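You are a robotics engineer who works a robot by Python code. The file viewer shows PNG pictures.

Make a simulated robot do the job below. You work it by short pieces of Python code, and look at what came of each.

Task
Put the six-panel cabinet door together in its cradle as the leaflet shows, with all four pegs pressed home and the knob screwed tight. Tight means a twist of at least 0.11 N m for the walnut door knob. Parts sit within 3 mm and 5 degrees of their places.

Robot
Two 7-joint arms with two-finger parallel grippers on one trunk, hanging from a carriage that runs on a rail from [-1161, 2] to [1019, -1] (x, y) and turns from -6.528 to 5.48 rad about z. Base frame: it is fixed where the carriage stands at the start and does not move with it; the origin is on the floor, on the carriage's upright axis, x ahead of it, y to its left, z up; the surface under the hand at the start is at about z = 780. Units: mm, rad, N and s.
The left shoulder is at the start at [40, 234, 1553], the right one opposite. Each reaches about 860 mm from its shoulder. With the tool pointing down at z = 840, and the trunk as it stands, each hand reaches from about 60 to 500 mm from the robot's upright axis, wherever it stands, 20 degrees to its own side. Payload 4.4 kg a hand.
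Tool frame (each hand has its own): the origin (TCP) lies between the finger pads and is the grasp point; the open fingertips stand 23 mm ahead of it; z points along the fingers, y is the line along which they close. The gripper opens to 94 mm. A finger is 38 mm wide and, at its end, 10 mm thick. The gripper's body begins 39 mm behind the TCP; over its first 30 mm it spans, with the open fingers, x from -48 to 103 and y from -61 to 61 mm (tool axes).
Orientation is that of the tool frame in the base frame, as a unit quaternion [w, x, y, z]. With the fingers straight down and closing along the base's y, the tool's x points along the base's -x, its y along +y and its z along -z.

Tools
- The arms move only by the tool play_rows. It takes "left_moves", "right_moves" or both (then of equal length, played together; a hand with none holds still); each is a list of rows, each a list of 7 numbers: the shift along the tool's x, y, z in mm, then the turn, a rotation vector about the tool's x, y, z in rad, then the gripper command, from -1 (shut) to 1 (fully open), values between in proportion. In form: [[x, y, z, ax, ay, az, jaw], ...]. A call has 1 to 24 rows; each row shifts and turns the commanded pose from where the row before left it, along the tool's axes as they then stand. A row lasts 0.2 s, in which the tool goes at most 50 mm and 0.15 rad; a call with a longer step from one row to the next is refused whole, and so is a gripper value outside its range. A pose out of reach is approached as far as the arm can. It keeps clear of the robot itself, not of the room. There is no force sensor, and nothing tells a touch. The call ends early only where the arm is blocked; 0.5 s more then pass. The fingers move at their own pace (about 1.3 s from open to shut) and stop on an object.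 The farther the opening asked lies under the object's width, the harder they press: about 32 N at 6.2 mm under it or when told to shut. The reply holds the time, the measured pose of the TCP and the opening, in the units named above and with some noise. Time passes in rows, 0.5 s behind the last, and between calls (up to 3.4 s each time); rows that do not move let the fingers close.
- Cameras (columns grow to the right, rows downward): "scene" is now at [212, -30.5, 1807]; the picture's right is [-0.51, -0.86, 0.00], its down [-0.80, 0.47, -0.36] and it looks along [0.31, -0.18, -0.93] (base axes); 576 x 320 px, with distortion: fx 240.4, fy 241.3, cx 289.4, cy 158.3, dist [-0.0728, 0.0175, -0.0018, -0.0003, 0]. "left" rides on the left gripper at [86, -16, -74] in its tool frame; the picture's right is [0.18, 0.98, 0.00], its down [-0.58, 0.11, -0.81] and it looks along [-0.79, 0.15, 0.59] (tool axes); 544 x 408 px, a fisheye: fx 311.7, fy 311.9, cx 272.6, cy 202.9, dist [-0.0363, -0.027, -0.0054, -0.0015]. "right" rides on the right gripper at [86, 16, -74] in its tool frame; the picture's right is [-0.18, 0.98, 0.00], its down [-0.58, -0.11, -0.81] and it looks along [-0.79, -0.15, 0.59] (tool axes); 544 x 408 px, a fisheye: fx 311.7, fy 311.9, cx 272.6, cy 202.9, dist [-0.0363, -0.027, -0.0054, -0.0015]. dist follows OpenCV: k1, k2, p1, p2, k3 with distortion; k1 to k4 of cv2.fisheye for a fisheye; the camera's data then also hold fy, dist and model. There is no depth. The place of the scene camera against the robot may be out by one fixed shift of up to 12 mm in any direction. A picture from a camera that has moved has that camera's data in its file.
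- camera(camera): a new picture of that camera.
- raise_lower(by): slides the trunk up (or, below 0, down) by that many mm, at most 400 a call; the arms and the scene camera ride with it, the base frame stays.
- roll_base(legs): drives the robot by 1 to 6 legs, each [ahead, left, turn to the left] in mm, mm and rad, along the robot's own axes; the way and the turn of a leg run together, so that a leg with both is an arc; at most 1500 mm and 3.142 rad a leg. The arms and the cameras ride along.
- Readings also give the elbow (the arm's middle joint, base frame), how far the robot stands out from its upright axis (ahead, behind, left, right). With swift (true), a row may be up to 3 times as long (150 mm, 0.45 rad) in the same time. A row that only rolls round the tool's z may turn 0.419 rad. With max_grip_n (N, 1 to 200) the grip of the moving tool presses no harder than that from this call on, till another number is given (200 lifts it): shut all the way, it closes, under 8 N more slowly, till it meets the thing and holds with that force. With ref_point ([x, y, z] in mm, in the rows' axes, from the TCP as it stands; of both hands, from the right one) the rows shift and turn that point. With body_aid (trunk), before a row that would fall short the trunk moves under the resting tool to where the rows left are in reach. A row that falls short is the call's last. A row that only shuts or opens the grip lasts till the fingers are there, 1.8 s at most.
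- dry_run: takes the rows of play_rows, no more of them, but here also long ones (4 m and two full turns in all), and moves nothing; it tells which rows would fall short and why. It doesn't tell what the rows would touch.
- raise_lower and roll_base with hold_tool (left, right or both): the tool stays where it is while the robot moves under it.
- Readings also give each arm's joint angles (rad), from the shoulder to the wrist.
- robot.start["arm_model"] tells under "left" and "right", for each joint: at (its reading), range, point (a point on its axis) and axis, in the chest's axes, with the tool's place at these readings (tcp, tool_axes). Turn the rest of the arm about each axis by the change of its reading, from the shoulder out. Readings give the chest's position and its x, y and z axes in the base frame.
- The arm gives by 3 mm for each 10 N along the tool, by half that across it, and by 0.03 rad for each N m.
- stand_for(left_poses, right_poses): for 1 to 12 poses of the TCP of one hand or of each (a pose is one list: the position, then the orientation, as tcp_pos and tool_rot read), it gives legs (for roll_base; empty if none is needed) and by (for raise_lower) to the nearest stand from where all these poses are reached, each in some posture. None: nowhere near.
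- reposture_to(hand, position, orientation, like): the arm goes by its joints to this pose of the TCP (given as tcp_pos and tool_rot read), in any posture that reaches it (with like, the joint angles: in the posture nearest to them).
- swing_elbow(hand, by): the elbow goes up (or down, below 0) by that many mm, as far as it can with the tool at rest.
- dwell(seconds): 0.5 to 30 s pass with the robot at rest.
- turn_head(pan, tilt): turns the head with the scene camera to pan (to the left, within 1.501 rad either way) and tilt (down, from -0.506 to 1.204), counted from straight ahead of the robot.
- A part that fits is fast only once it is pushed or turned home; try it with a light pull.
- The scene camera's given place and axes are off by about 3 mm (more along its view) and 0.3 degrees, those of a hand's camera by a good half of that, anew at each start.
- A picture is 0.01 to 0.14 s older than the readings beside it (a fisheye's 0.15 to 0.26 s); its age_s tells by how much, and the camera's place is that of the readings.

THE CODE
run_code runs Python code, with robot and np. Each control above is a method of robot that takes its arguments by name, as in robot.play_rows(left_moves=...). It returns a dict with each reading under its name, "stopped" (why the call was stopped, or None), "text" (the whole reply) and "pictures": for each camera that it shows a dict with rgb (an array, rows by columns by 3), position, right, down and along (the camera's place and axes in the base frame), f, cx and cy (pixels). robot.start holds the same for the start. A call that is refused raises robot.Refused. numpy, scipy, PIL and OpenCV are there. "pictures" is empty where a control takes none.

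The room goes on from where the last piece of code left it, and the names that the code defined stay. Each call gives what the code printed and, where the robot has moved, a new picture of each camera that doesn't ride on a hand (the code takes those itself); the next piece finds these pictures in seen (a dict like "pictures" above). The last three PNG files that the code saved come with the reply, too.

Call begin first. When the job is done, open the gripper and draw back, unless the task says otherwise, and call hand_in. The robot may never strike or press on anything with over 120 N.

Request:
begin()

```text
The code runs in /workdir/runs/start0.
clock: 0.0
left_tcp_pos: [447.3, -42.7, 1111.7]
left_tool_rot: [0.001, 0.0, 1.0, 0.0]
left_opening: 94.0
left_joint angles: [0.731, 0.119, -1.232, 1.454, 0.721, -1.621, 1.162]
left_elbow: [300.5, 249.6, 1282.0]
right_tcp_pos: [379.9, -451.0, 1057.8]
right_tool_rot: [0.0, 0.0, 1.0, 0.0]
right_opening: 94.3
right_joint angles: [-0.054, 0.613, -0.007, 1.644, 0.611, -1.573, 0.049]
right_elbow: [53.6, -451.9, 1244.9]
trunk travel left (down, up): [-770.0, 0.0]
robot x, y, heading: [-4.7, 0.4, -0.001]
stands out: [498.0, 94.0, 322.0, 525.0]
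chest position: [0.2, -0.4, 1552.2]
chest axes: [[1.0, 0.0, 0.0], [0.0, 1.0, 0.0], [0.0, 0.0, 1.0]]
head pan, tilt: [-0.529, 1.201]
at 0 s; pictures: scene
```

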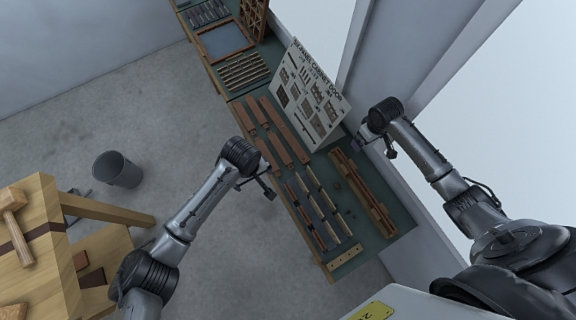

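```python
import cv2, os
from PIL import Image
print(robot.start.keys())
print(robot.start['arm_model'])
print([m for m in dir(robot) if not m.startswith('_')])
def save(p,name,s=2):
    im=Image.fromarray(p['rgb']); im=im.resize((int(im.width*s),int(im.height*s)),Image.LANCZOS); im.save(name)
for c in ['scene','left','right']:
    r=robot.camera(camera=c)
    p=r['pictures'][c]
    print({k:v for k,v in p.items() if k!='rgb'})
    save(p,c+'.png',2.5 if c=='scene' else 2)
print(r['text'])
```

```text
dict_keys(['stopped', 'text', 'clock', 'left_tcp_pos', 'left_tool_rot', 'left_opening', 'left_joint angles', 'left_elbow', 'right_tcp_pos', 'right_tool_rot', 'right_opening', 'right_joint angles', 'right_elbow', 'trunk travel left (down, up)', 'robot x, y, heading', 'stands out', 'chest position', 'chest axes', 'head pan, tilt', 'pictures', 'arm_model'])
{'left': {'at': [0.73112, 0.11886, -1.2329, 1.45421, 0.721, -1.62211, 1.16274], 'range': [[-1.15192, 2.96706], [-0.40143, 2.56563], [-2.56563, 2.56563], [0.03491, 2.51327], [-2.86234, 2.86234], [-2.00713, 2.00713], [-3.00197, 3.00197]], 'point': [[40.0, 161.4, 0.0], [40.0, 234.3, 0.0], [114.5, 247.7, -83.0], [298.4, 249.5, -272.5], [359.1, 161.1, -290.6], [446.8, -41.8, -279.2], [446.8, -41.8, -334.2]], 'axis': [[0.0, -1.0, 0.0], [0.7444, 0.0, 0.6678], [-0.663, -0.1186, 0.7391], [-0.676, -0.3292, -0.6593], [-0.3964, 0.9166, -0.0513], [-0.9178, -0.397, 0.0], [0.0, 0.0, 1.0]], 'slides': [False, False, False, False, False, False, False], 'tcp': [446.8, -41.8, -441.2], 'tool_axes': [[-1.0, -0.0001, 0.0], [-0.0001, 1.0, 0.0], [0.0, 0.0, -1.0]]}, 'right': {'at': [-0.05411, 0.61261, -0.00768, 1.6441, 0.61121, -1.57272, 0.04869], 'range': [[-1.15192, 2.96706], [-0.40143, 2.56563], [-2.56563, 2.56563], [0.03491, 2.51327], [-2.86234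, 2.86234], [-2.00713, 2.00713], [-3.00197, 3.00197]], 'point': [[40.0, -161.4, 0.0], [40.0, -234.4, 0.0], [35.0, -299.0, -91.8], [54.6, -449.5, -307.8], [159.6, -462.4, -333.2], [380.7, -451.7, -332.9], [380.6, -451.6, -387.9]], 'axis': [[0.0, -1.0, 0.0], [-0.9985, 0.0, 0.0541], [-0.0443, -0.575, -0.8169], [0.0388, -0.8181, 0.5738], [0.9988, 0.0484, 0.0015], [0.0484, -0.9988, -0.0002], [-0.0004, 0.0002, -1.0]], 'slides': [False, False, False, False, False, False, False], 'tcp': [380.6, -451.6, -494.9], 'tool_axes': [[-1.0, 0.0002, 0.0004], [0.0002, 1.0, 0.0002], [-0.0004, 0.0002, -1.0]]}}
['Refused', 'start']
{'position': array([ 212. ,  -30.5, 1807. ]), 'right': array([-0.505 , -0.8631,  0.    ]), 'down': array([-0.8045,  0.4707, -0.3624]), 'along': array([ 0.3128, -0.183 , -0.932 ]), 'f': 240.4, 'cx': 289.4, 'cy': 158.3, 'fy': 241.3, 'dist': array([-0.0728,  0.0175, -0.0018, -0.0003,  0.    ]), 'model': 'radial', 'age_s': 0.031}
{'position': array([ 359.1,  -58.9, 1185.8]), 'right': array([-1.846e-01,  9.828e-01, -1.000e-04]), 'down': array([0.581 , 0.1092, 0.8065]), 'along': array([ 0.7927,  0.1488, -0.5912]), 'f': 311.7, 'cx': 272.6, 'cy': 202.9, 'fy': 311.9, 'dist': array([-0.0363, -0.027 , -0.0054, -0.0015]), 'model': 'fisheye', 'age_s': 0.216}
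{'position': array([ 295.5, -434.4, 1132.7]), 'right': array([ 1.855e-01,  9.827e-01, -6.000e-04]), 'down': array([ 0.5821, -0.1095,  0.8058]), 'along': array([ 0.7917, -0.1498, -0.5922]), 'f': 311.7, 'cx': 272.6, 'cy': 202.9, 'fy': 311.9, 'dist': array([-0.0363, -0.027 , -0.0054, -0.0015]), 'model': 'fisheye', 'age_s': 0.211}
taken
at 0 s; pictures: scene.png, left.png, right.png
```

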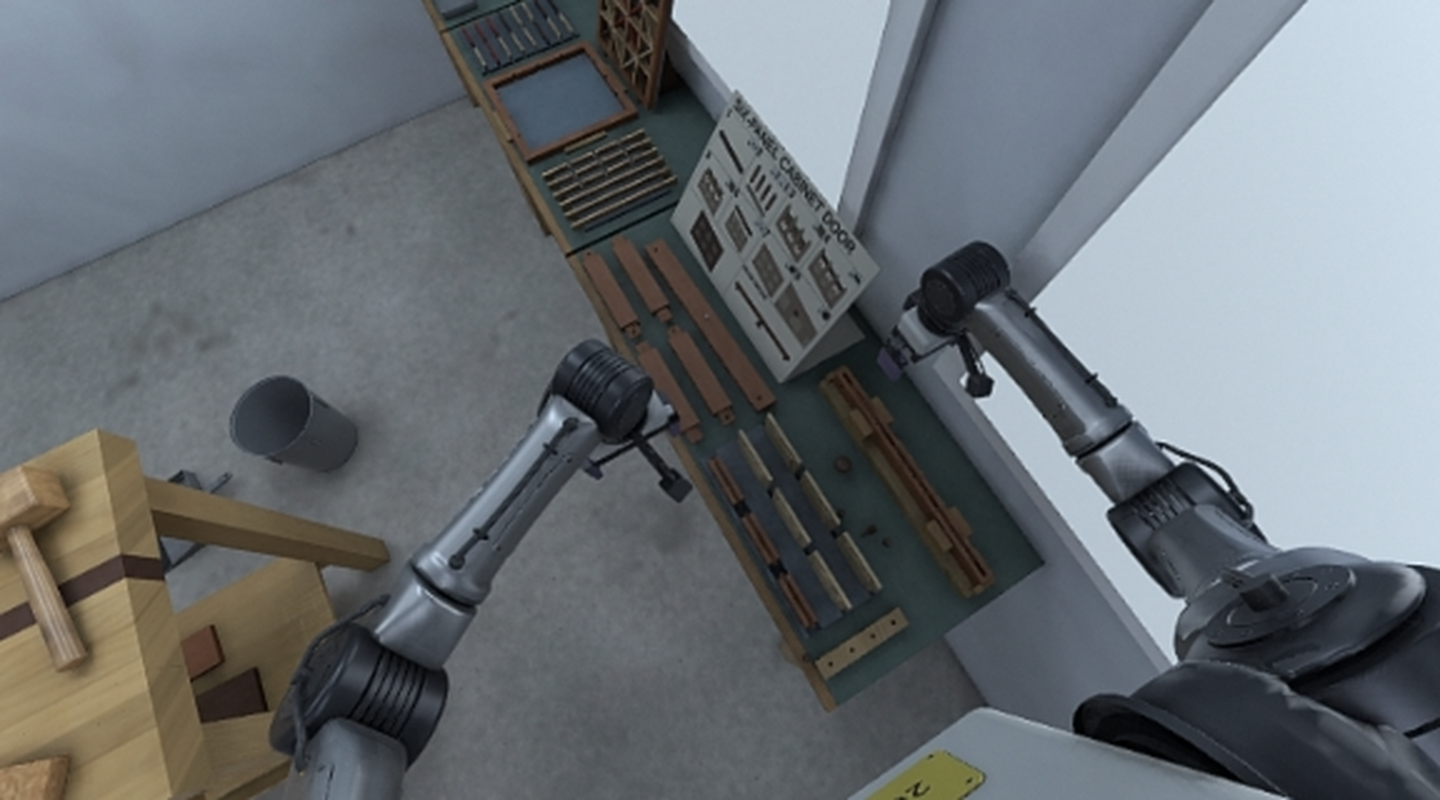

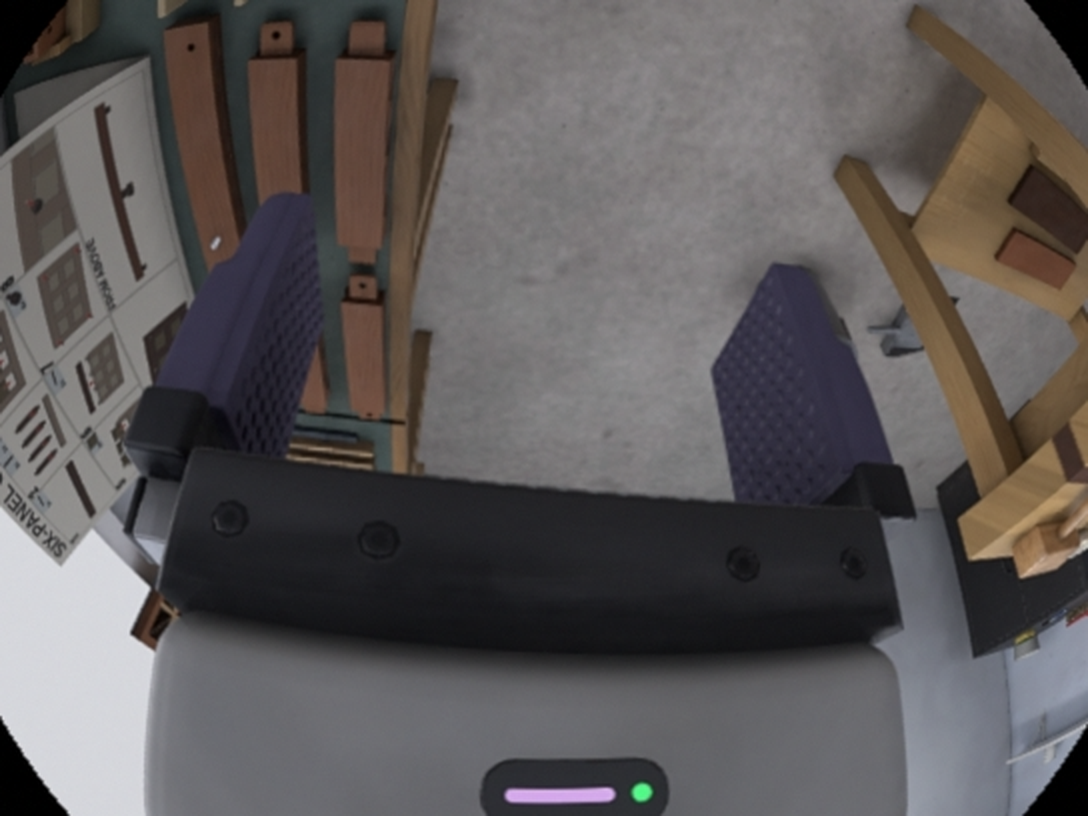

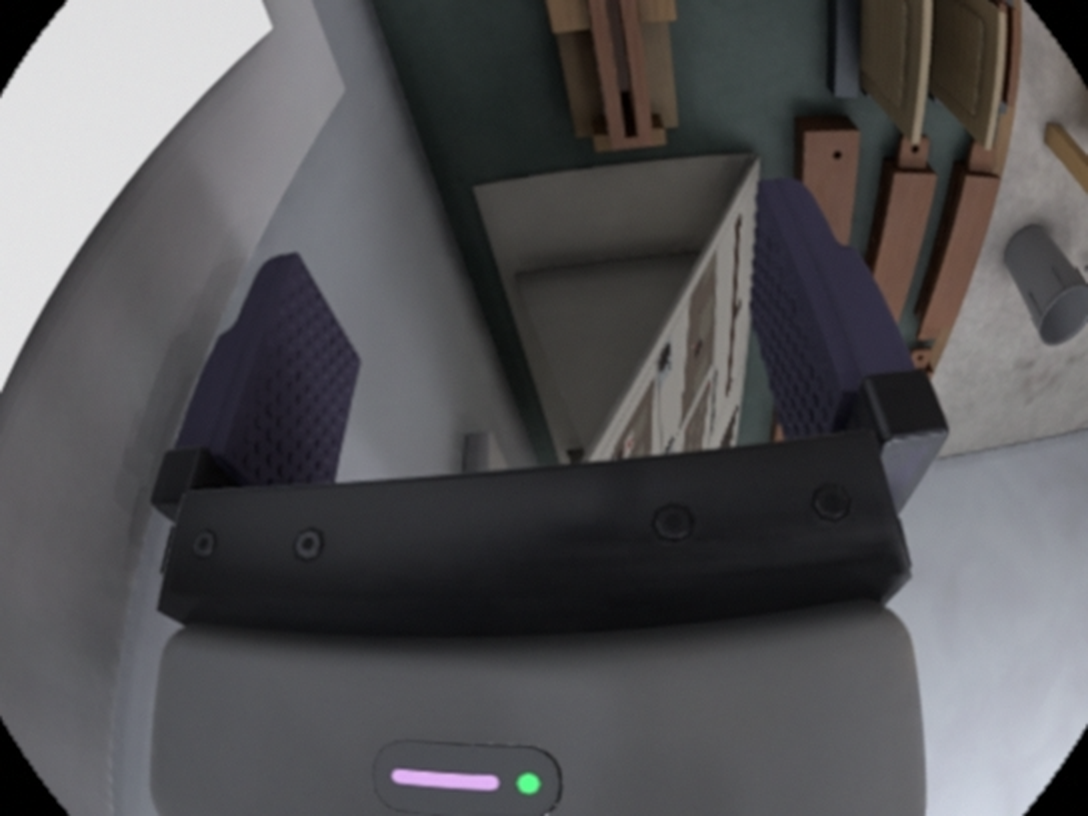

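```python
lib = r'''
import numpy as np, cv2
from PIL import Image
from scipy.spatial.transform import Rotation as Rot
def save(p,name,s=2,crop=None):
    a=p['rgb'] if isinstance(p,dict) else p
    im=Image.fromarray(np.ascontiguousarray(a))
    if crop is not None: im=im.crop(crop)
    im=im.resize((int(im.width*s),int(im.height*s)),Image.LANCZOS); im.save(name)
def camR(p):
    R=np.array([p['right'],p['down'],p['along']],float)
    u,_,vt=np.linalg.svd(R); return u@vt
def proj(p,P):
    P=np.asarray(P,float); sh=P.shape[:-1]
    q=(P.reshape(-1,3)-p['position'])@camR(p).T
    d=p['dist']
    if p['model']=='fisheye':
        r=np.hypot(q[:,0],q[:,1]); th=np.arctan2(r,q[:,2])
        td=th*(1+d[0]*th**2+d[1]*th**4+d[2]*th**6+d[3]*th**8)
        k=td/np.maximum(r,1e-9); x=q[:,0]*k; y=q[:,1]*k
        bad=th>1.35
    else:
        z=np.maximum(q[:,2],1e-6); a=q[:,0]/z; b=q[:,1]/z; r2=a*a+b*b
        k=1+d[0]*r2+d[1]*r2**2+d[4]*r2**3
        x=a*k+2*d[2]*a*b+d[3]*(r2+2*a*a); y=b*k+d[2]*(r2+2*b*b)+2*d[3]*a*b
        bad=(q[:,2]<=0)|(r2>4)
    uv=np.stack([p['cx']+p['f']*x,p['cy']+p['fy']*y],-1); uv[bad]=-1e4
    return uv.reshape(sh+(2,))
def ray(p,uv):
    uv=np.asarray(uv,float); sh=uv.shape[:-1]; uv=uv.reshape(-1,2)
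    x=(uv[:,0]-p['cx'])/p['f']; y=(uv[:,1]-p['cy'])/p['fy']; d=p['dist']
    if p['model']=='fisheye':
        td=np.hypot(x,y); th=td.copy()
        for i in range(30):
            f=th*(1+d[0]*th**2+d[1]*th**4+d[2]*th**6+d[3]*th**8)-td
            g=1+3*d[0]*th**2+5*d[1]*th**4+7*d[2]*th**6+9*d[3]*th**8
            th=th-f/g
        s=np.sin(th)/np.maximum(td,1e-9); q=np.stack([x*s,y*s,np.cos(th)],-1)
    else:
        a=x.copy(); b=y.copy()
        for i in range(50):
            r2=a*a+b*b; k=1+d[0]*r2+d[1]*r2**2+d[4]*r2**3
            a=(x-2*d[2]*a*b-d[3]*(r2+2*a*a))/k; b=(y-d[2]*(r2+2*b*b)-2*d[3]*a*b)/k
        q=np.stack([a,b,np.ones_like(a)],-1); q/=np.linalg.norm(q,axis=1,keepdims=True)
    return (q@camR(p)).reshape(sh+(3,))
def hit(p,uv,val,ax=2):
    d=ray(p,uv); t=(val-p['position'][ax])/d[...,ax]
    return p['position']+d*t[...,None]
def tri(obs):
    A=np.zeros((3,3)); b=np.zeros(3)
    for p,uv in obs:
        d=ray(p,uv); M=np.eye(3)-np.outer(d,d); A+=M; b+=M@p['position']
    X=np.linalg.solve(A,b)
    return X,[np.round(proj(p,X)-np.array(uv),1).tolist() for p,uv in obs]
def warp(p,O,U,V,ur,vr,s=2,grid=None,gain=1.0):
    # picture of the plane O+u*U+v*V; u to the right, v downward (from vr[0] to vr[1])
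    us=np.linspace(ur[0],ur[1],int(abs(ur[1]-ur[0])*s)+1); vs=np.linspace(vr[0],vr[1],int(abs(vr[1]-vr[0])*s)+1)
    uu,vv=np.meshgrid(us,vs)
    P=np.array(O,float)+uu[...,None]*np.array(U,float)+vv[...,None]*np.array(V,float)
    uv=proj(p,P).astype(np.float32)
    im=cv2.remap(p['rgb'],uv[...,0],uv[...,1],cv2.INTER_CUBIC)
    if gain!=1: im=np.clip(im.astype(float)*gain,0,255).astype(np.uint8)
    if grid:
        ov=im.copy()
        gu=np.arange(np.ceil(min(ur)/grid)*grid,max(ur)+.01,grid); gv=np.arange(np.ceil(min(vr)/grid)*grid,max(vr)+.01,grid)
        for g in gu:
            c=int(round(abs(g-ur[0])*s)); cv2.line(ov,(c,0),(c,im.shape[0]),(0,255,255),1)
        for g in gv:
            c=int(round(abs(g-vr[0])*s)); cv2.line(ov,(0,c),(im.shape[1],c),(0,255,255),1)
        im=cv2.addWeighted(ov,0.25,im,0.75,0)
        for g in gu:
            c=int(round(abs(g-ur[0])*s)); cv2.putText(im,'%g'%g,(c+2,12),0,0.42,(255,255,0),1,cv2.LINE_AA)
        for g in gv:
            c=int(round(abs(g-vr[0])*s)); cv2.putText(im,'%g'%g,(2,c-2),0,0.42,(255,255,0),1,cv2.LINE_AA)
    return im
def top(p,z,xr,yr,s=2,grid=50,gain=1.0):
    # x to the right, y up
    return warp(p,[0,0,z],[1,0,0],[0,1,0],xr,(max(yr),min(yr)),s,grid,gain)
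def q2R(q): return Rot.from_quat([q[1],q[2],q[3],q[0]]).as_matrix()
def R2q(R):
    q=Rot.from_matrix(R).as_quat(); return [float(q[3]),float(q[0]),float(q[1]),float(q[2])]
'''
open('lib.py','w').write(lib); exec(lib)
ps=robot.camera(camera='scene')['pictures']['scene']
im=top(ps,780,(-200,800),(-650,0),1.5,50,1.4)
Image.fromarray(im).save('top.png')
save(ps,'crop.png',6,(220,20,430,300))
```

```text
at 0 s; pictures: top.png, crop.png
```

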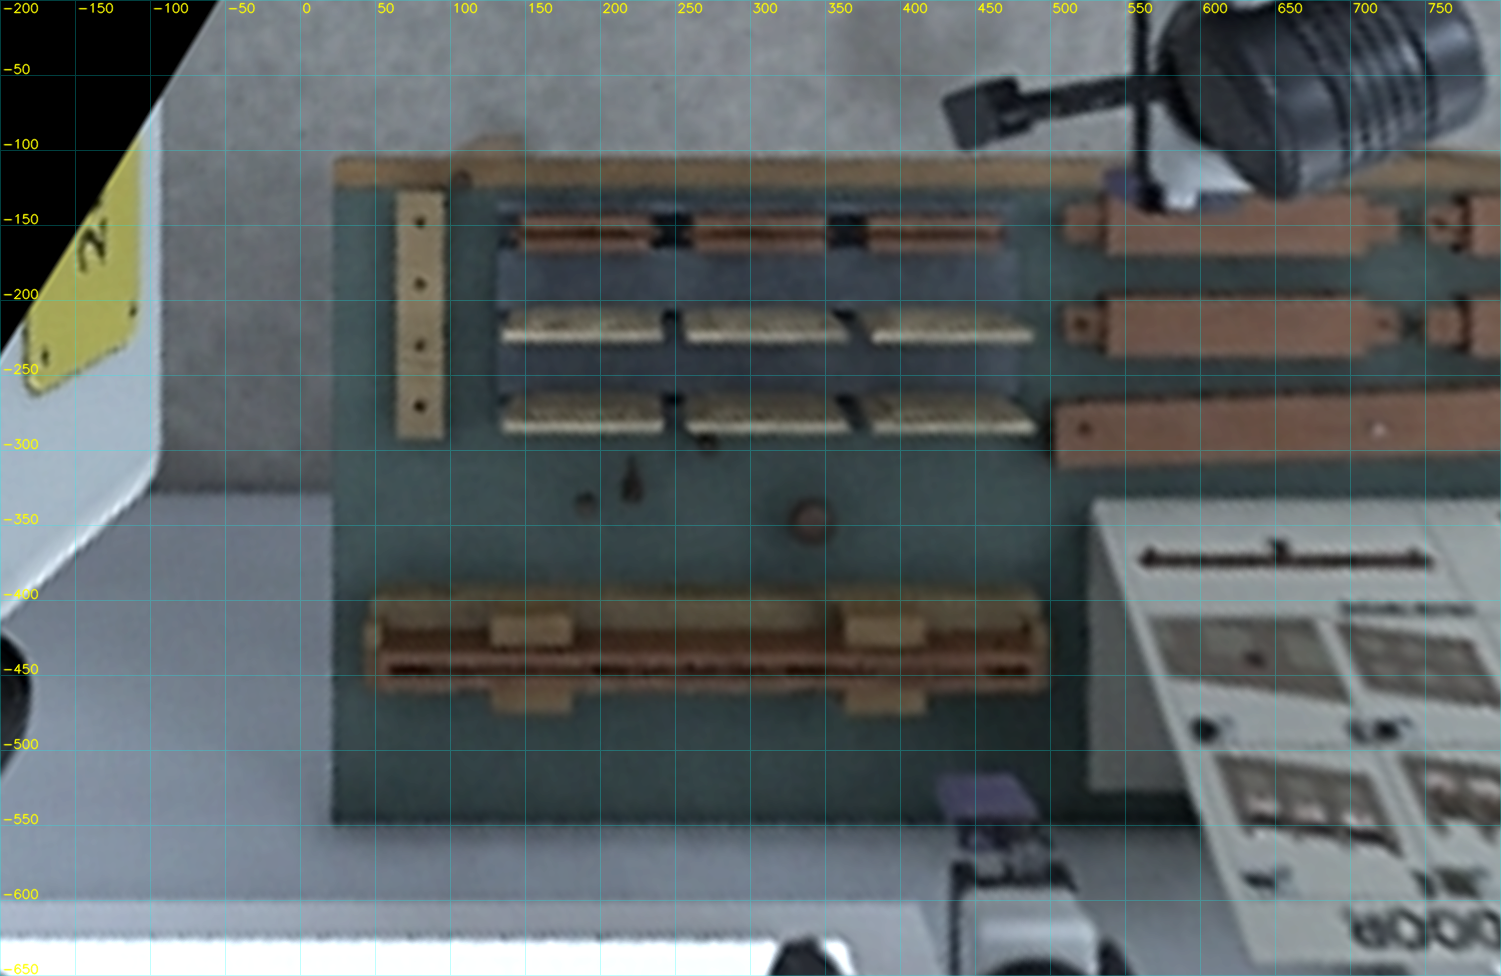

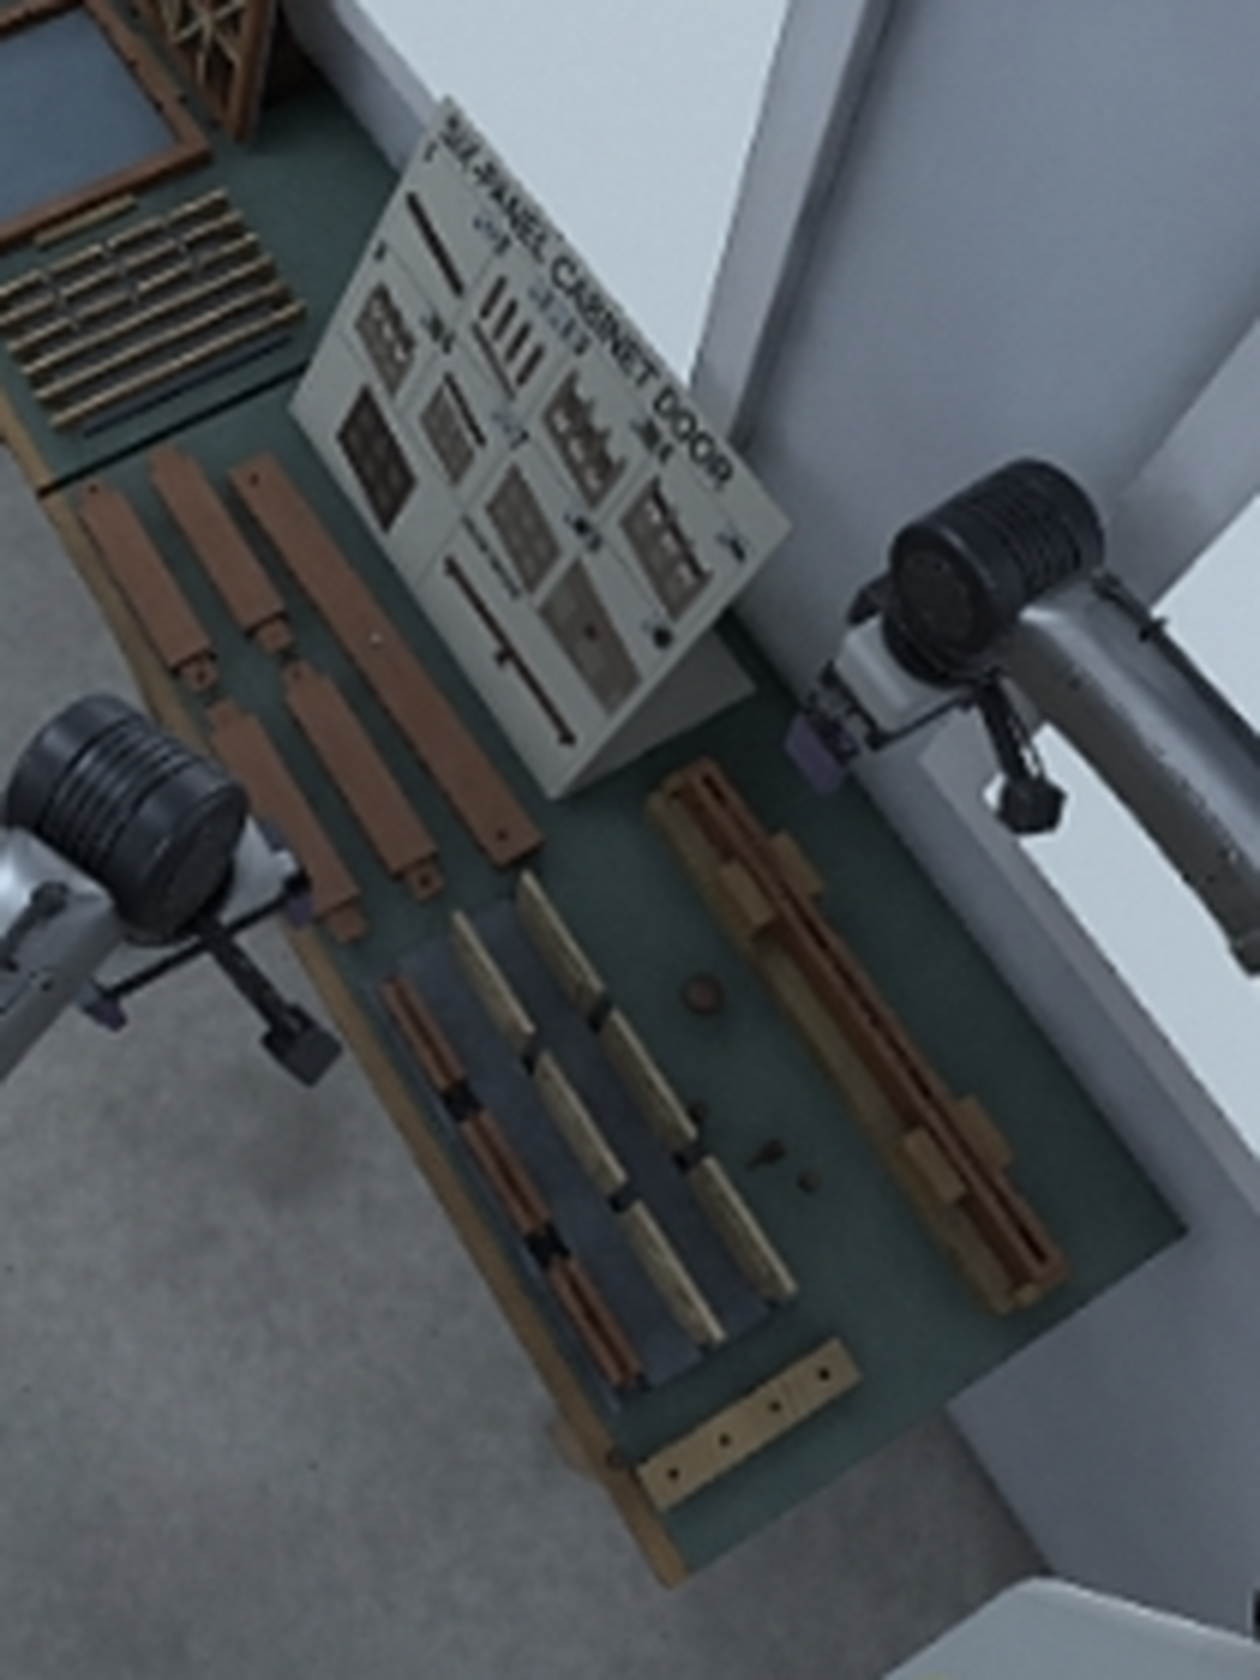

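```python
lib2 = r'''
AM=robot.start['arm_model']
ST={'r':robot.start}
def upd(r):
    if 'left_tcp_pos' in r: ST['r']=r
    return r
def meas(h,r=None):
    r=r or ST['r']; return np.array(r[h+'_tcp_pos'],float), q2R(r[h+'_tool_rot'])
def chest(r=None):
    r=r or ST['r']; return np.array(r['chest position'],float), np.array(r['chest axes'],float).T
def fk_chest(h,q,full=False):
    m=AM[h]; R=np.eye(3); t=np.zeros(3); pts=[]; axs=[]
    for i in range(7):
        a=np.array(m['axis'][i]); a=a/np.linalg.norm(a); c=np.array(m['point'][i])
        pts.append(R@c+t); axs.append(R@a)
        Ri=Rot.from_rotvec(a*(q[i]-m['at'][i])).as_matrix()
        t=R@(c-Ri@c)+t; R=R@Ri
    p=R@np.array(m['tcp'])+t; Rt=R@np.array(m['tool_axes']).T
    if full: return p,Rt,np.array(pts),np.array(axs)
    return p,Rt
def fk(h,q,ch=None):
    c,C=ch or chest(); p,R,pts,_=fk_chest(h,q,True); return c+C@p, C@R, pts@C.T+c
def Rz(a): return Rot.from_rotvec([0,0,a]).as_matrix()
def Rx(a): return Rot.from_rotvec([a,0,0]).as_matrix()
def Ry(a): return Rot.from_rotvec([0,a,0]).as_matrix()
RD=np.array([[-1,0,0],[0,1,0],[0,0,-1.]])
def Rzx(z,x):
    z=np.array(z,float); z/=np.linalg.norm(z); x=np.array(x,float); x=x-z*(x@z); x/=np.linalg.norm(x)
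    return np.array([x,np.cross(z,x),z]).T
def show(r=None):
    r=r or ST['r']
    for h in ['left','right']:
        print(h,r[h+'_tcp_pos'],r[h+'_tool_rot'],'open',r[h+'_opening'],'q',r[h+'_joint angles'],'elb',r[h+'_elbow'])
    print('base',r['robot x, y, heading'],'chest',r['chest position'],'out',r['stands out'],'t',r['clock'],'stopped',r['stopped'])
CMD={}; JAW={'left':1.0,'right':1.0}
def sync(h=None):
    for k in ([h] if h else ['left','right']): CMD[k]=meas(k)
def seg(p0,R0,p1,R1,step,rstep,n=None):
    rv=Rot.from_matrix(R0.T@R1).as_rotvec()
    if n is None: n=max(1,int(np.ceil(np.linalg.norm(p1-p0)/step-1e-6)),int(np.ceil(np.linalg.norm(rv)/rstep-1e-6)))
    return [(p0+(p1-p0)*k/n, R0@Rot.from_rotvec(rv*k/n).as_matrix()) for k in range(1,n+1)]
def torows(p0,R0,poses,jaw):
    rows=[]
    for p,R in poses:
        rows.append([float(v) for v in list(R0.T@(p-p0))+list(Rot.from_matrix(R0.T@R).as_rotvec())+[jaw]]); p0,R0=p,R
    return rows
def play(h,poses,jaw=None,**kw):
    if jaw is not None: JAW[h]=jaw
    for i in range(0,len(poses),24):
        part=poses[i:i+24]
        r=upd(robot.play_rows(**{h+'_moves':torows(*CMD[h],part,JAW[h])},**kw))
        CMD[h]=part[-1]
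        if r['stopped']:
            print('STOPPED',r['stopped']); print(r['text']); sync(h); raise RuntimeError('stopped')
    return r
def err(h):
    p,R=meas(h); return np.round(p-CMD[h][0],1), np.round(Rot.from_matrix(R@CMD[h][1].T).as_rotvec(),3)
def go(h,p=None,R=None,step=35,rstep=0.13,jaw=None,d=None,v=True,**kw):
    p0,R0=CMD[h]
    p=p0 if p is None else np.array(p,float); R=R0 if R is None else R
    if d is not None: p=p+np.array(d,float)
    r=play(h,seg(p0,R0,p,R,step,rstep),jaw,**kw)
    if v: print(h,'cmd',np.round(p,1),'err',*err(h),'open',r[h+'_opening'])
    return r
def dry(h,p,R=None):
    p0,R0=CMD[h]; R=R0 if R is None else R
    r=robot.dry_run(**{h+'_moves':torows(p0,R0,seg(p0,R0,np.array(p,float),R,0,0,12),JAW[h])}); print(r['text']); return r
def cam(c): return robot.camera(camera=c)['pictures'][c]
def jw(mm): return float(np.clip(mm/47.0-1,-1,1))
'''
open('lib2.py','w').write(lib2); exec(lib2)
sync()
for h in ['left','right']:
    print(fk(h,ST['r'][h+'_joint angles'])[0])
CMD['right']=(CMD['right'][0],RD); CMD['left']=(CMD['left'][0],RD)
r=go('right',[330,-250,1200])
print(r['text'])
r=go('left',[330,200,1200])
show()
r=robot.camera(camera='left'); print(r.keys())
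```

```text
[ 447.30385321  -42.22902547 1111.07914339]
[ 380.87265109 -452.44522091 1057.53528117]
STOPPED stopped in row 8 (right hand): the arm was blocked; the commanded pose is now the measured one
clock: 2.1
left_tcp_pos: [447.3, -42.7, 1111.7]
left_tool_rot: [0.001, 0.0, 1.0, 0.0]
left_opening: 94.0
left_joint angles: [0.731, 0.119, -1.232, 1.454, 0.721, -1.623, 1.162]
left_elbow: [298.4, 245.5, 1280.3]
right_tcp_pos: [338.6, -279.4, 1179.5]
right_tool_rot: [0.001, 0.0, 1.0, -0.002]
right_opening: 94.3
right_joint angles: [0.033, 0.665, -0.337, 2.225, 0.677, -1.922, 0.667]
right_elbow: [74.7, -455.2, 1253.4]
right joints allow a turn about the tool's z of: [2.443, -4.014]
trunk travel left (down, up): [-770.0, 0.0]
robot x, y, heading: [-4.7, 0.4, -0.001]
stands out: [498.0, 94.0, 322.0, 538.0]
chest position: [0.2, -0.4, 1552.1]
chest axes: [[1.0, 0.0, 0.0], [0.0, 1.0, 0.0], [0.0, 0.0, 1.0]]
head pan, tilt: [-0.529, 1.201]
stopped in row 8 (right hand): the arm was blocked; the commanded pose is now the measured one
Traceback (most recent call last):
  File "code3", line 77, in <module>
    r=go('right',[330,-250,1200])
RuntimeError: stopped
at 2 s; pictures: scene
```

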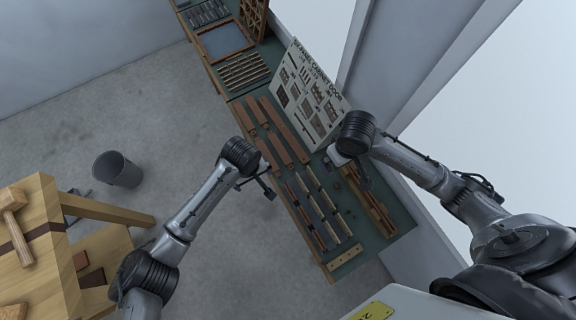

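```python
exec(open('lib2.py').read().split("def upd")[0].replace("ST={'r':robot.start}",""))
dry('right',[330,-250,1200],RD)
ims=[]
for pan,tilt in [(-1.45,0.5),(-0.7,0.3),(0.9,0.5)]:
    r=upd(robot.turn_head(pan=pan,tilt=tilt)); p=cam('scene'); ims.append(p['rgb']); print(p['position'])
save(np.vstack(ims),'look.png',1.6)
```

```text
every row is in reach
[ 172.3 -100.8 1866.1]
[ 240.3  -67.4 1886.8]
[ 223.    79.5 1865.9]
at 7 s; pictures: scene, look.png
```

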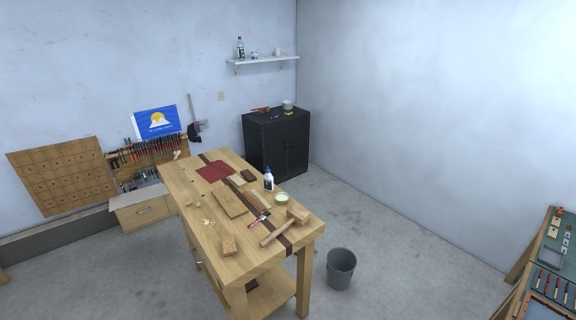

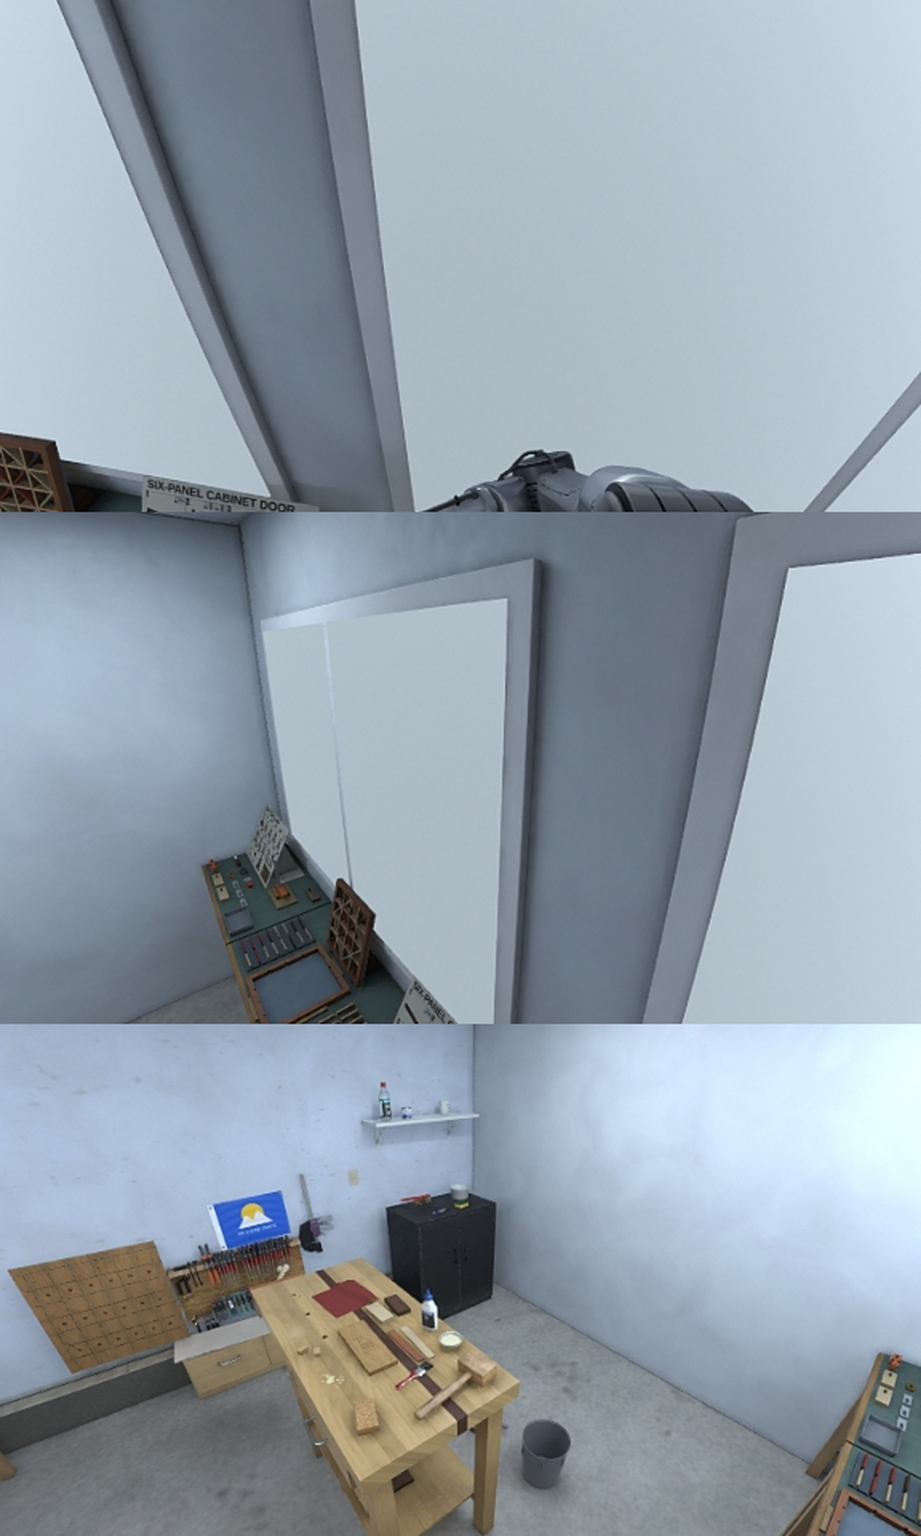

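```python
r=upd(robot.swing_elbow(hand='right',by=-70)); print(r['text'])
r=upd(robot.turn_head(pan=-0.9,tilt=1.0)); pA=cam('scene'); save(pA,'a.png',2.5)
```

```text
clock: 8.2
left_tcp_pos: [447.5, -42.8, 1111.8]
left_tool_rot: [0.001, 0.0, 1.0, 0.0]
left_opening: 94.0
left_joint angles: [0.731, 0.119, -1.232, 1.454, 0.721, -1.621, 1.162]
left_elbow: [299.7, 246.4, 1280.9]
right_tcp_pos: [338.7, -279.8, 1179.3]
right_tool_rot: [0.001, 0.0, 1.0, -0.002]
right_opening: 94.3
right_joint angles: [-0.014, 0.536, -0.222, 2.224, 0.572, -2.007, 0.531]
right_elbow: [66.1, -421.9, 1224.6]
right hand out of reach, approached as far as the arm can: row 1
trunk travel left (down, up): [-770.0, 0.0]
robot x, y, heading: [-4.7, 0.4, -0.001]
stands out: [498.0, 94.0, 322.0, 496.0]
chest position: [0.2, -0.5, 1552.6]
chest axes: [[1.0, 0.0, 0.0001], [0.0, 1.0, -0.0001], [-0.0001, 0.0001, 1.0]]
head pan, tilt: [0.901, 0.501]
at 10 s; pictures: scene, a.png
```

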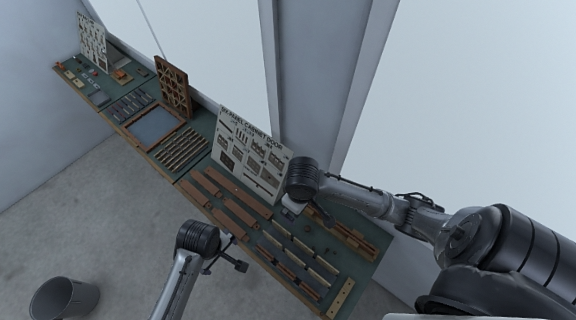

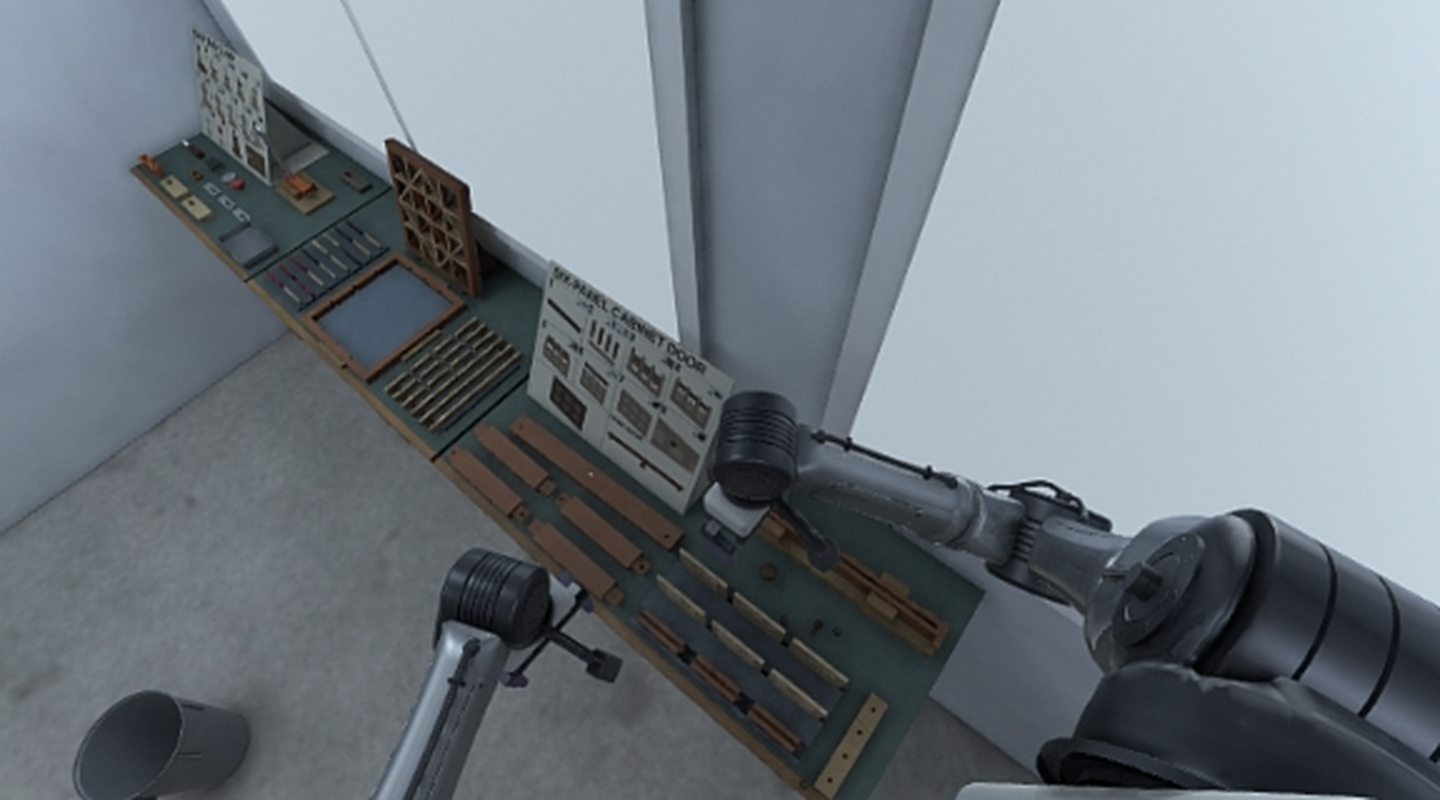

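```python
sync()
r=upd(robot.roll_base(legs=[[0,0,0.6]])); sync(); show()
c,C=chest()
def body(p): c,C=chest(); return np.array([c[0],c[1],0])+C@np.array(p,float)
go('right',body([300,-200,1040]),C@RD); go('left',body([300,200,1040]),C@RD); show()
```

```text
left [391.4, 218.0, 1111.2] [0.0, -0.296, 0.955, 0.0] open 94.0 q [0.731, 0.119, -1.232, 1.454, 0.721, -1.621, 1.162] elb [105.0, 372.9, 1279.7]
right [436.6, -39.7, 1179.7] [0.001, -0.296, 0.955, -0.001] open 94.3 q [-0.012, 0.536, -0.223, 2.224, 0.572, -2.007, 0.532] elb [291.2, -309.0, 1226.4]
base [-1.8, -1.4, 0.603] chest [0.2, -0.5, 1552.5] out [497.0, 94.0, 322.0, 497.0] t 12.5 stopped None
right cmd [ 360.7    4.2 1040. ] err [ 1.5 -0.  -0.3] [-0.003 -0.003  0.   ] open 94.3
left cmd [ 134.6  334.1 1040. ] err [1.2 0.  1.2] [ 0.001 -0.004  0.   ] open 94.0
left [135.8, 334.1, 1041.2] [0.002, -0.296, 0.955, 0.0] open 94.0 q [0.398, 0.791, -1.26, 1.981, 0.62, -1.361, 1.161] elb [-142.5, 484.4, 1296.2]
right [362.4, 4.0, 1040.2] [0.002, -0.296, 0.955, -0.001] open 94.3 q [-0.093, 0.471, -0.546, 1.977, 0.34, -1.634, 0.653] elb [252.1, -301.5, 1211.5]
base [-1.8, -1.5, 0.603] chest [0.3, -0.6, 1552.4] out [355.0, 94.0, 554.0, 468.0] t 16.2 stopped None
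at 16 s; pictures: scene
```

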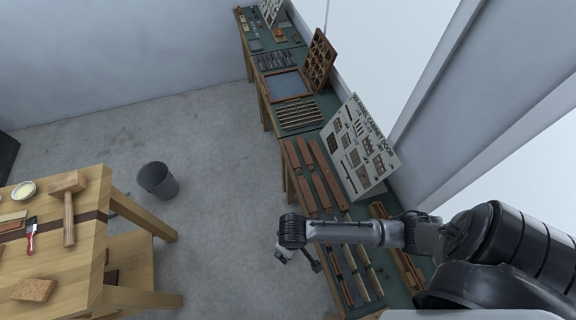

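```python
r=upd(robot.roll_base(legs=[[0,0,-1.571-0.603]])); sync(); show(); 
r=upd(robot.turn_head(pan=0.6,tilt=1.2)); print(r['text'])
```

```text
left [197.5, -301.9, 1041.2] [0.0, 0.71, 0.705, 0.0] open 94.0 q [0.398, 0.791, -1.26, 1.981, 0.621, -1.365, 1.161] elb [477.5, -165.2, 1295.7]
right [-203.2, -300.5, 1041.1] [0.0, 0.711, 0.704, -0.002] open 94.3 q [-0.093, 0.471, -0.546, 1.977, 0.34, -1.634, 0.653] elb [-386.2, -31.9, 1212.0]
base [0.2, -0.7, -1.577] chest [0.2, -0.5, 1552.4] out [355.0, 94.0, 554.0, 468.0] t 21.6 stopped None
clock: 23.6
left_tcp_pos: [197.8, -301.8, 1041.3]
left_tool_rot: [0.0, 0.71, 0.705, 0.0]
left_opening: 94.0
left_joint angles: [0.398, 0.791, -1.26, 1.981, 0.621, -1.365, 1.161]
left_elbow: [478.9, -162.2, 1293.1]
right_tcp_pos: [-202.8, -300.7, 1041.0]
right_tool_rot: [-0.001, 0.71, 0.704, -0.002]
right_opening: 94.3
right_joint angles: [-0.093, 0.471, -0.546, 1.977, 0.34, -1.634, 0.653]
right_elbow: [-386.2, -31.9, 1212.0]
trunk travel left (down, up): [-770.0, 0.0]
robot x, y, heading: [0.2, -0.7, -1.577]
stands out: [355.0, 94.0, 554.0, 468.0]
chest position: [0.2, -0.5, 1552.4]
chest axes: [[-0.0069, -1.0, 0.0], [1.0, -0.0069, 0.0], [0.0, 0.0, 1.0]]
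head pan, tilt: [0.6, 1.199]
at 24 s; pictures: scene
```

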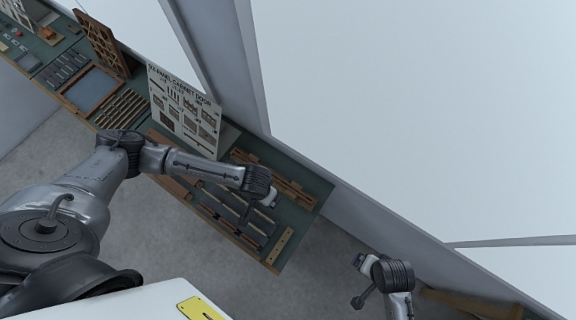

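```python
RF=Rz(-np.pi/2)@RD   # tool down, camera on the robot's side
go('left',[200,-230,1060],RF)
r=upd(robot.roll_base(legs=[[0,520,0]])); sync(); show()
r=upd(robot.turn_head(pan=0.3,tilt=1.2))
p=cam('left'); pL0=p; Image.fromarray(p['rgb'][::-1,::-1]).resize((1632,1224),Image.LANCZOS).save('l.png')
```

```text
left cmd [ 200. -230. 1060.] err [ 0.  -0.9 -0.7] [-0.003 -0.     0.003] open 94.0
left [719.9, -232.3, 1059.6] [0.0, 0.707, 0.707, 0.0] open 94.0 q [0.283, 0.866, -1.286, 2.176, 0.499, -1.412, 1.285] elb [1022.2, -129.6, 1299.3]
right [318.3, -299.8, 1040.1] [0.0, 0.711, 0.703, -0.002] open 94.3 q [-0.093, 0.471, -0.546, 1.977, 0.34, -1.634, 0.653] elb [132.4, -28.3, 1212.7]
base [522.3, 1.6, -1.585] chest [521.8, 0.3, 1553.4] out [355.0, 94.0, 574.0, 468.0] t 27.9 stopped None
at 29 s; pictures: scene, l.png
```

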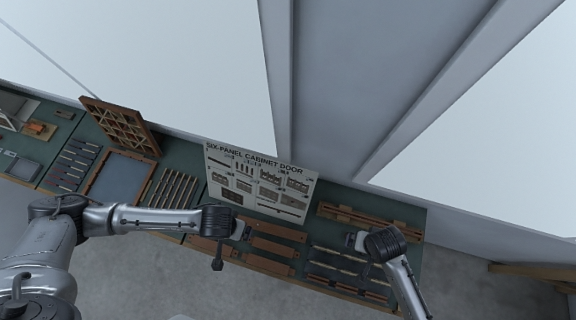

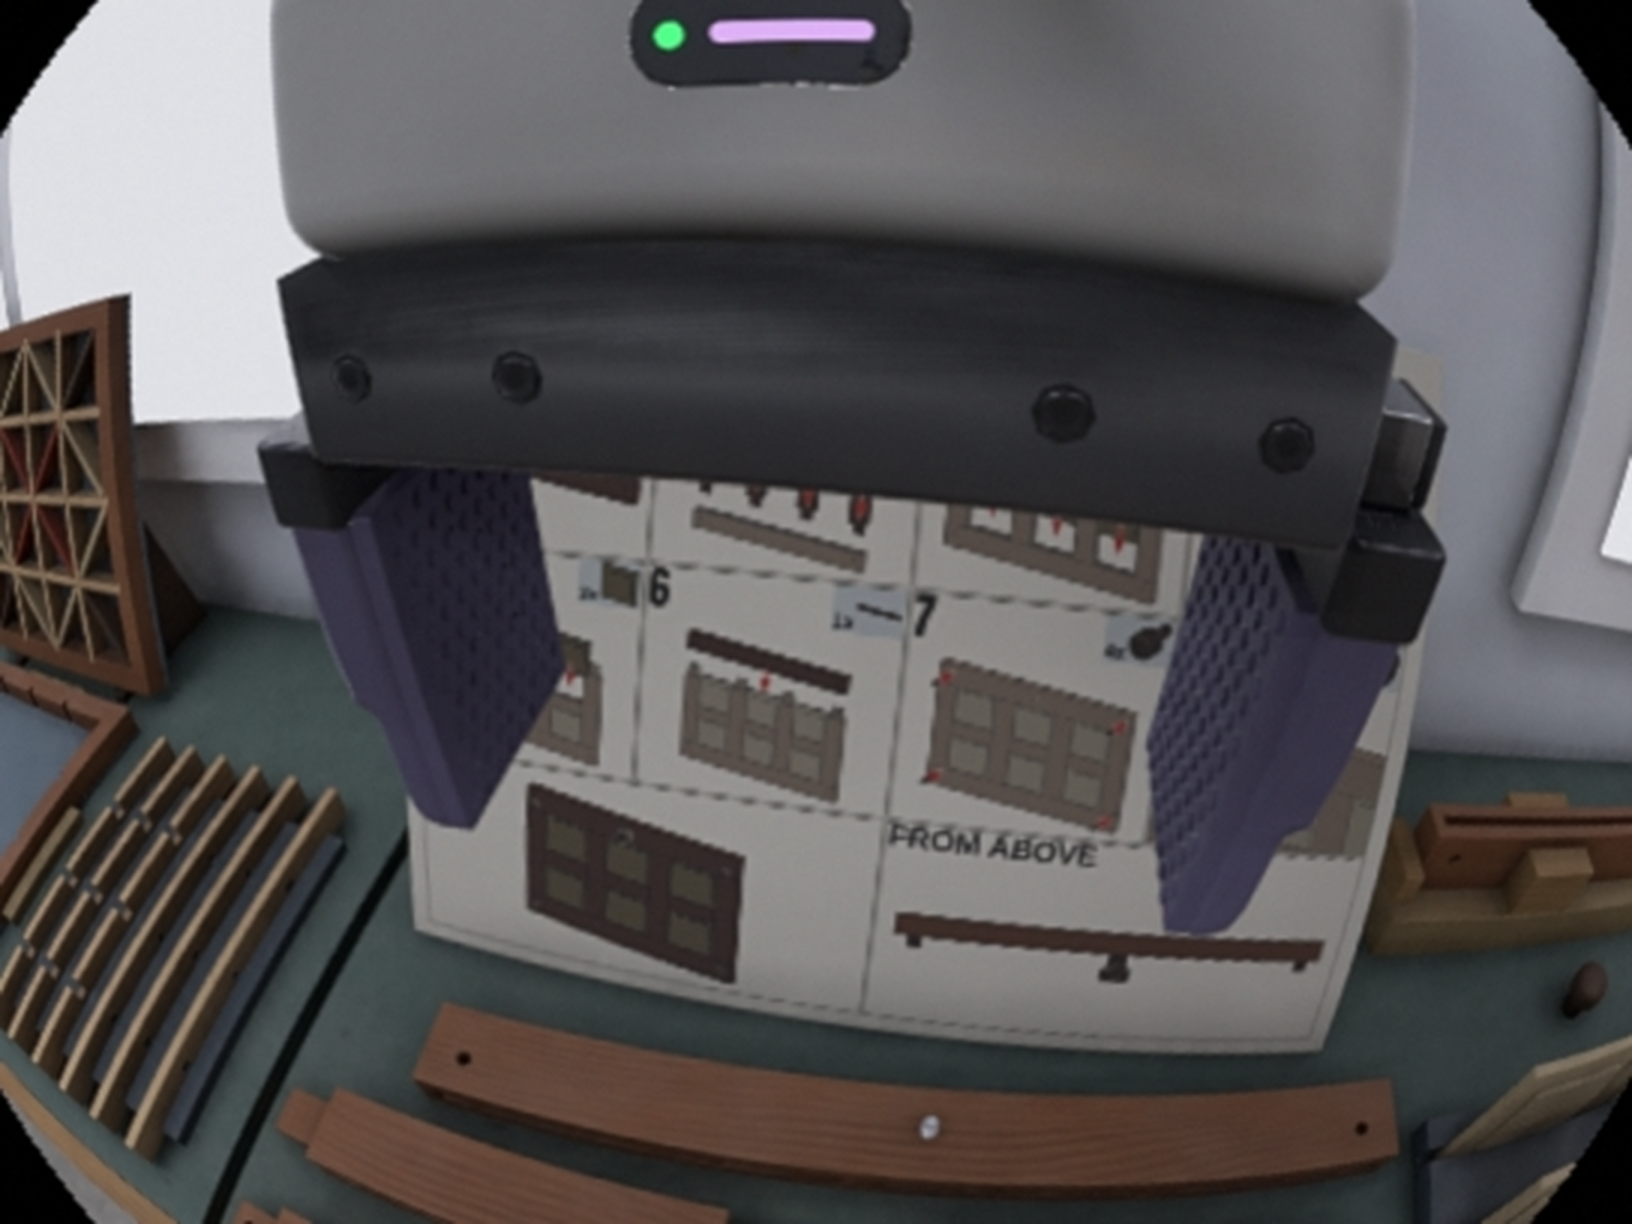

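```python
def unflip(u,v,s=3): return np.array([543.5-u/s+0.0,407.5-v/s+0.0])
def flipsave(p,name,s=3,gain=1): Image.fromarray(np.clip(p['rgb'][::-1,::-1]*float(gain),0,255).astype(np.uint8)).resize((int(544*s),int(408*s)),Image.LANCZOS).save(name)
print(hit(pL0,unflip(415,930),780),hit(pL0,unflip(1322,1050),780))
b=hit(pL0,unflip(1322,1050),780); print(hit(pL0,unflip(1442,355),b[0],0))
go('left',[740,-270,1090],Rx(-0.55)@RF)
print(CMD['left'][1])
pL1=cam('left'); flipsave(pL1,'l.png',3,1.3)
```

```text
[ 933.31782197 -335.90180133  780.        ] [ 508.34053975 -336.06828185  780.        ]
[ 508.34053975 -489.43035921 1042.43905755]
left cmd [ 740. -270. 1090.] err [1.8 0.6 0.6] [-0.001  0.004 -0.003] open 94.0
[[-2.22044605e-16  1.00000000e+00 -1.23259516e-32]
 [ 8.52524522e-01  1.89298471e-16 -5.22687229e-01]
 [-5.22687229e-01 -1.16059879e-16 -8.52524522e-01]]
at 31 s; pictures: scene, l.png
```

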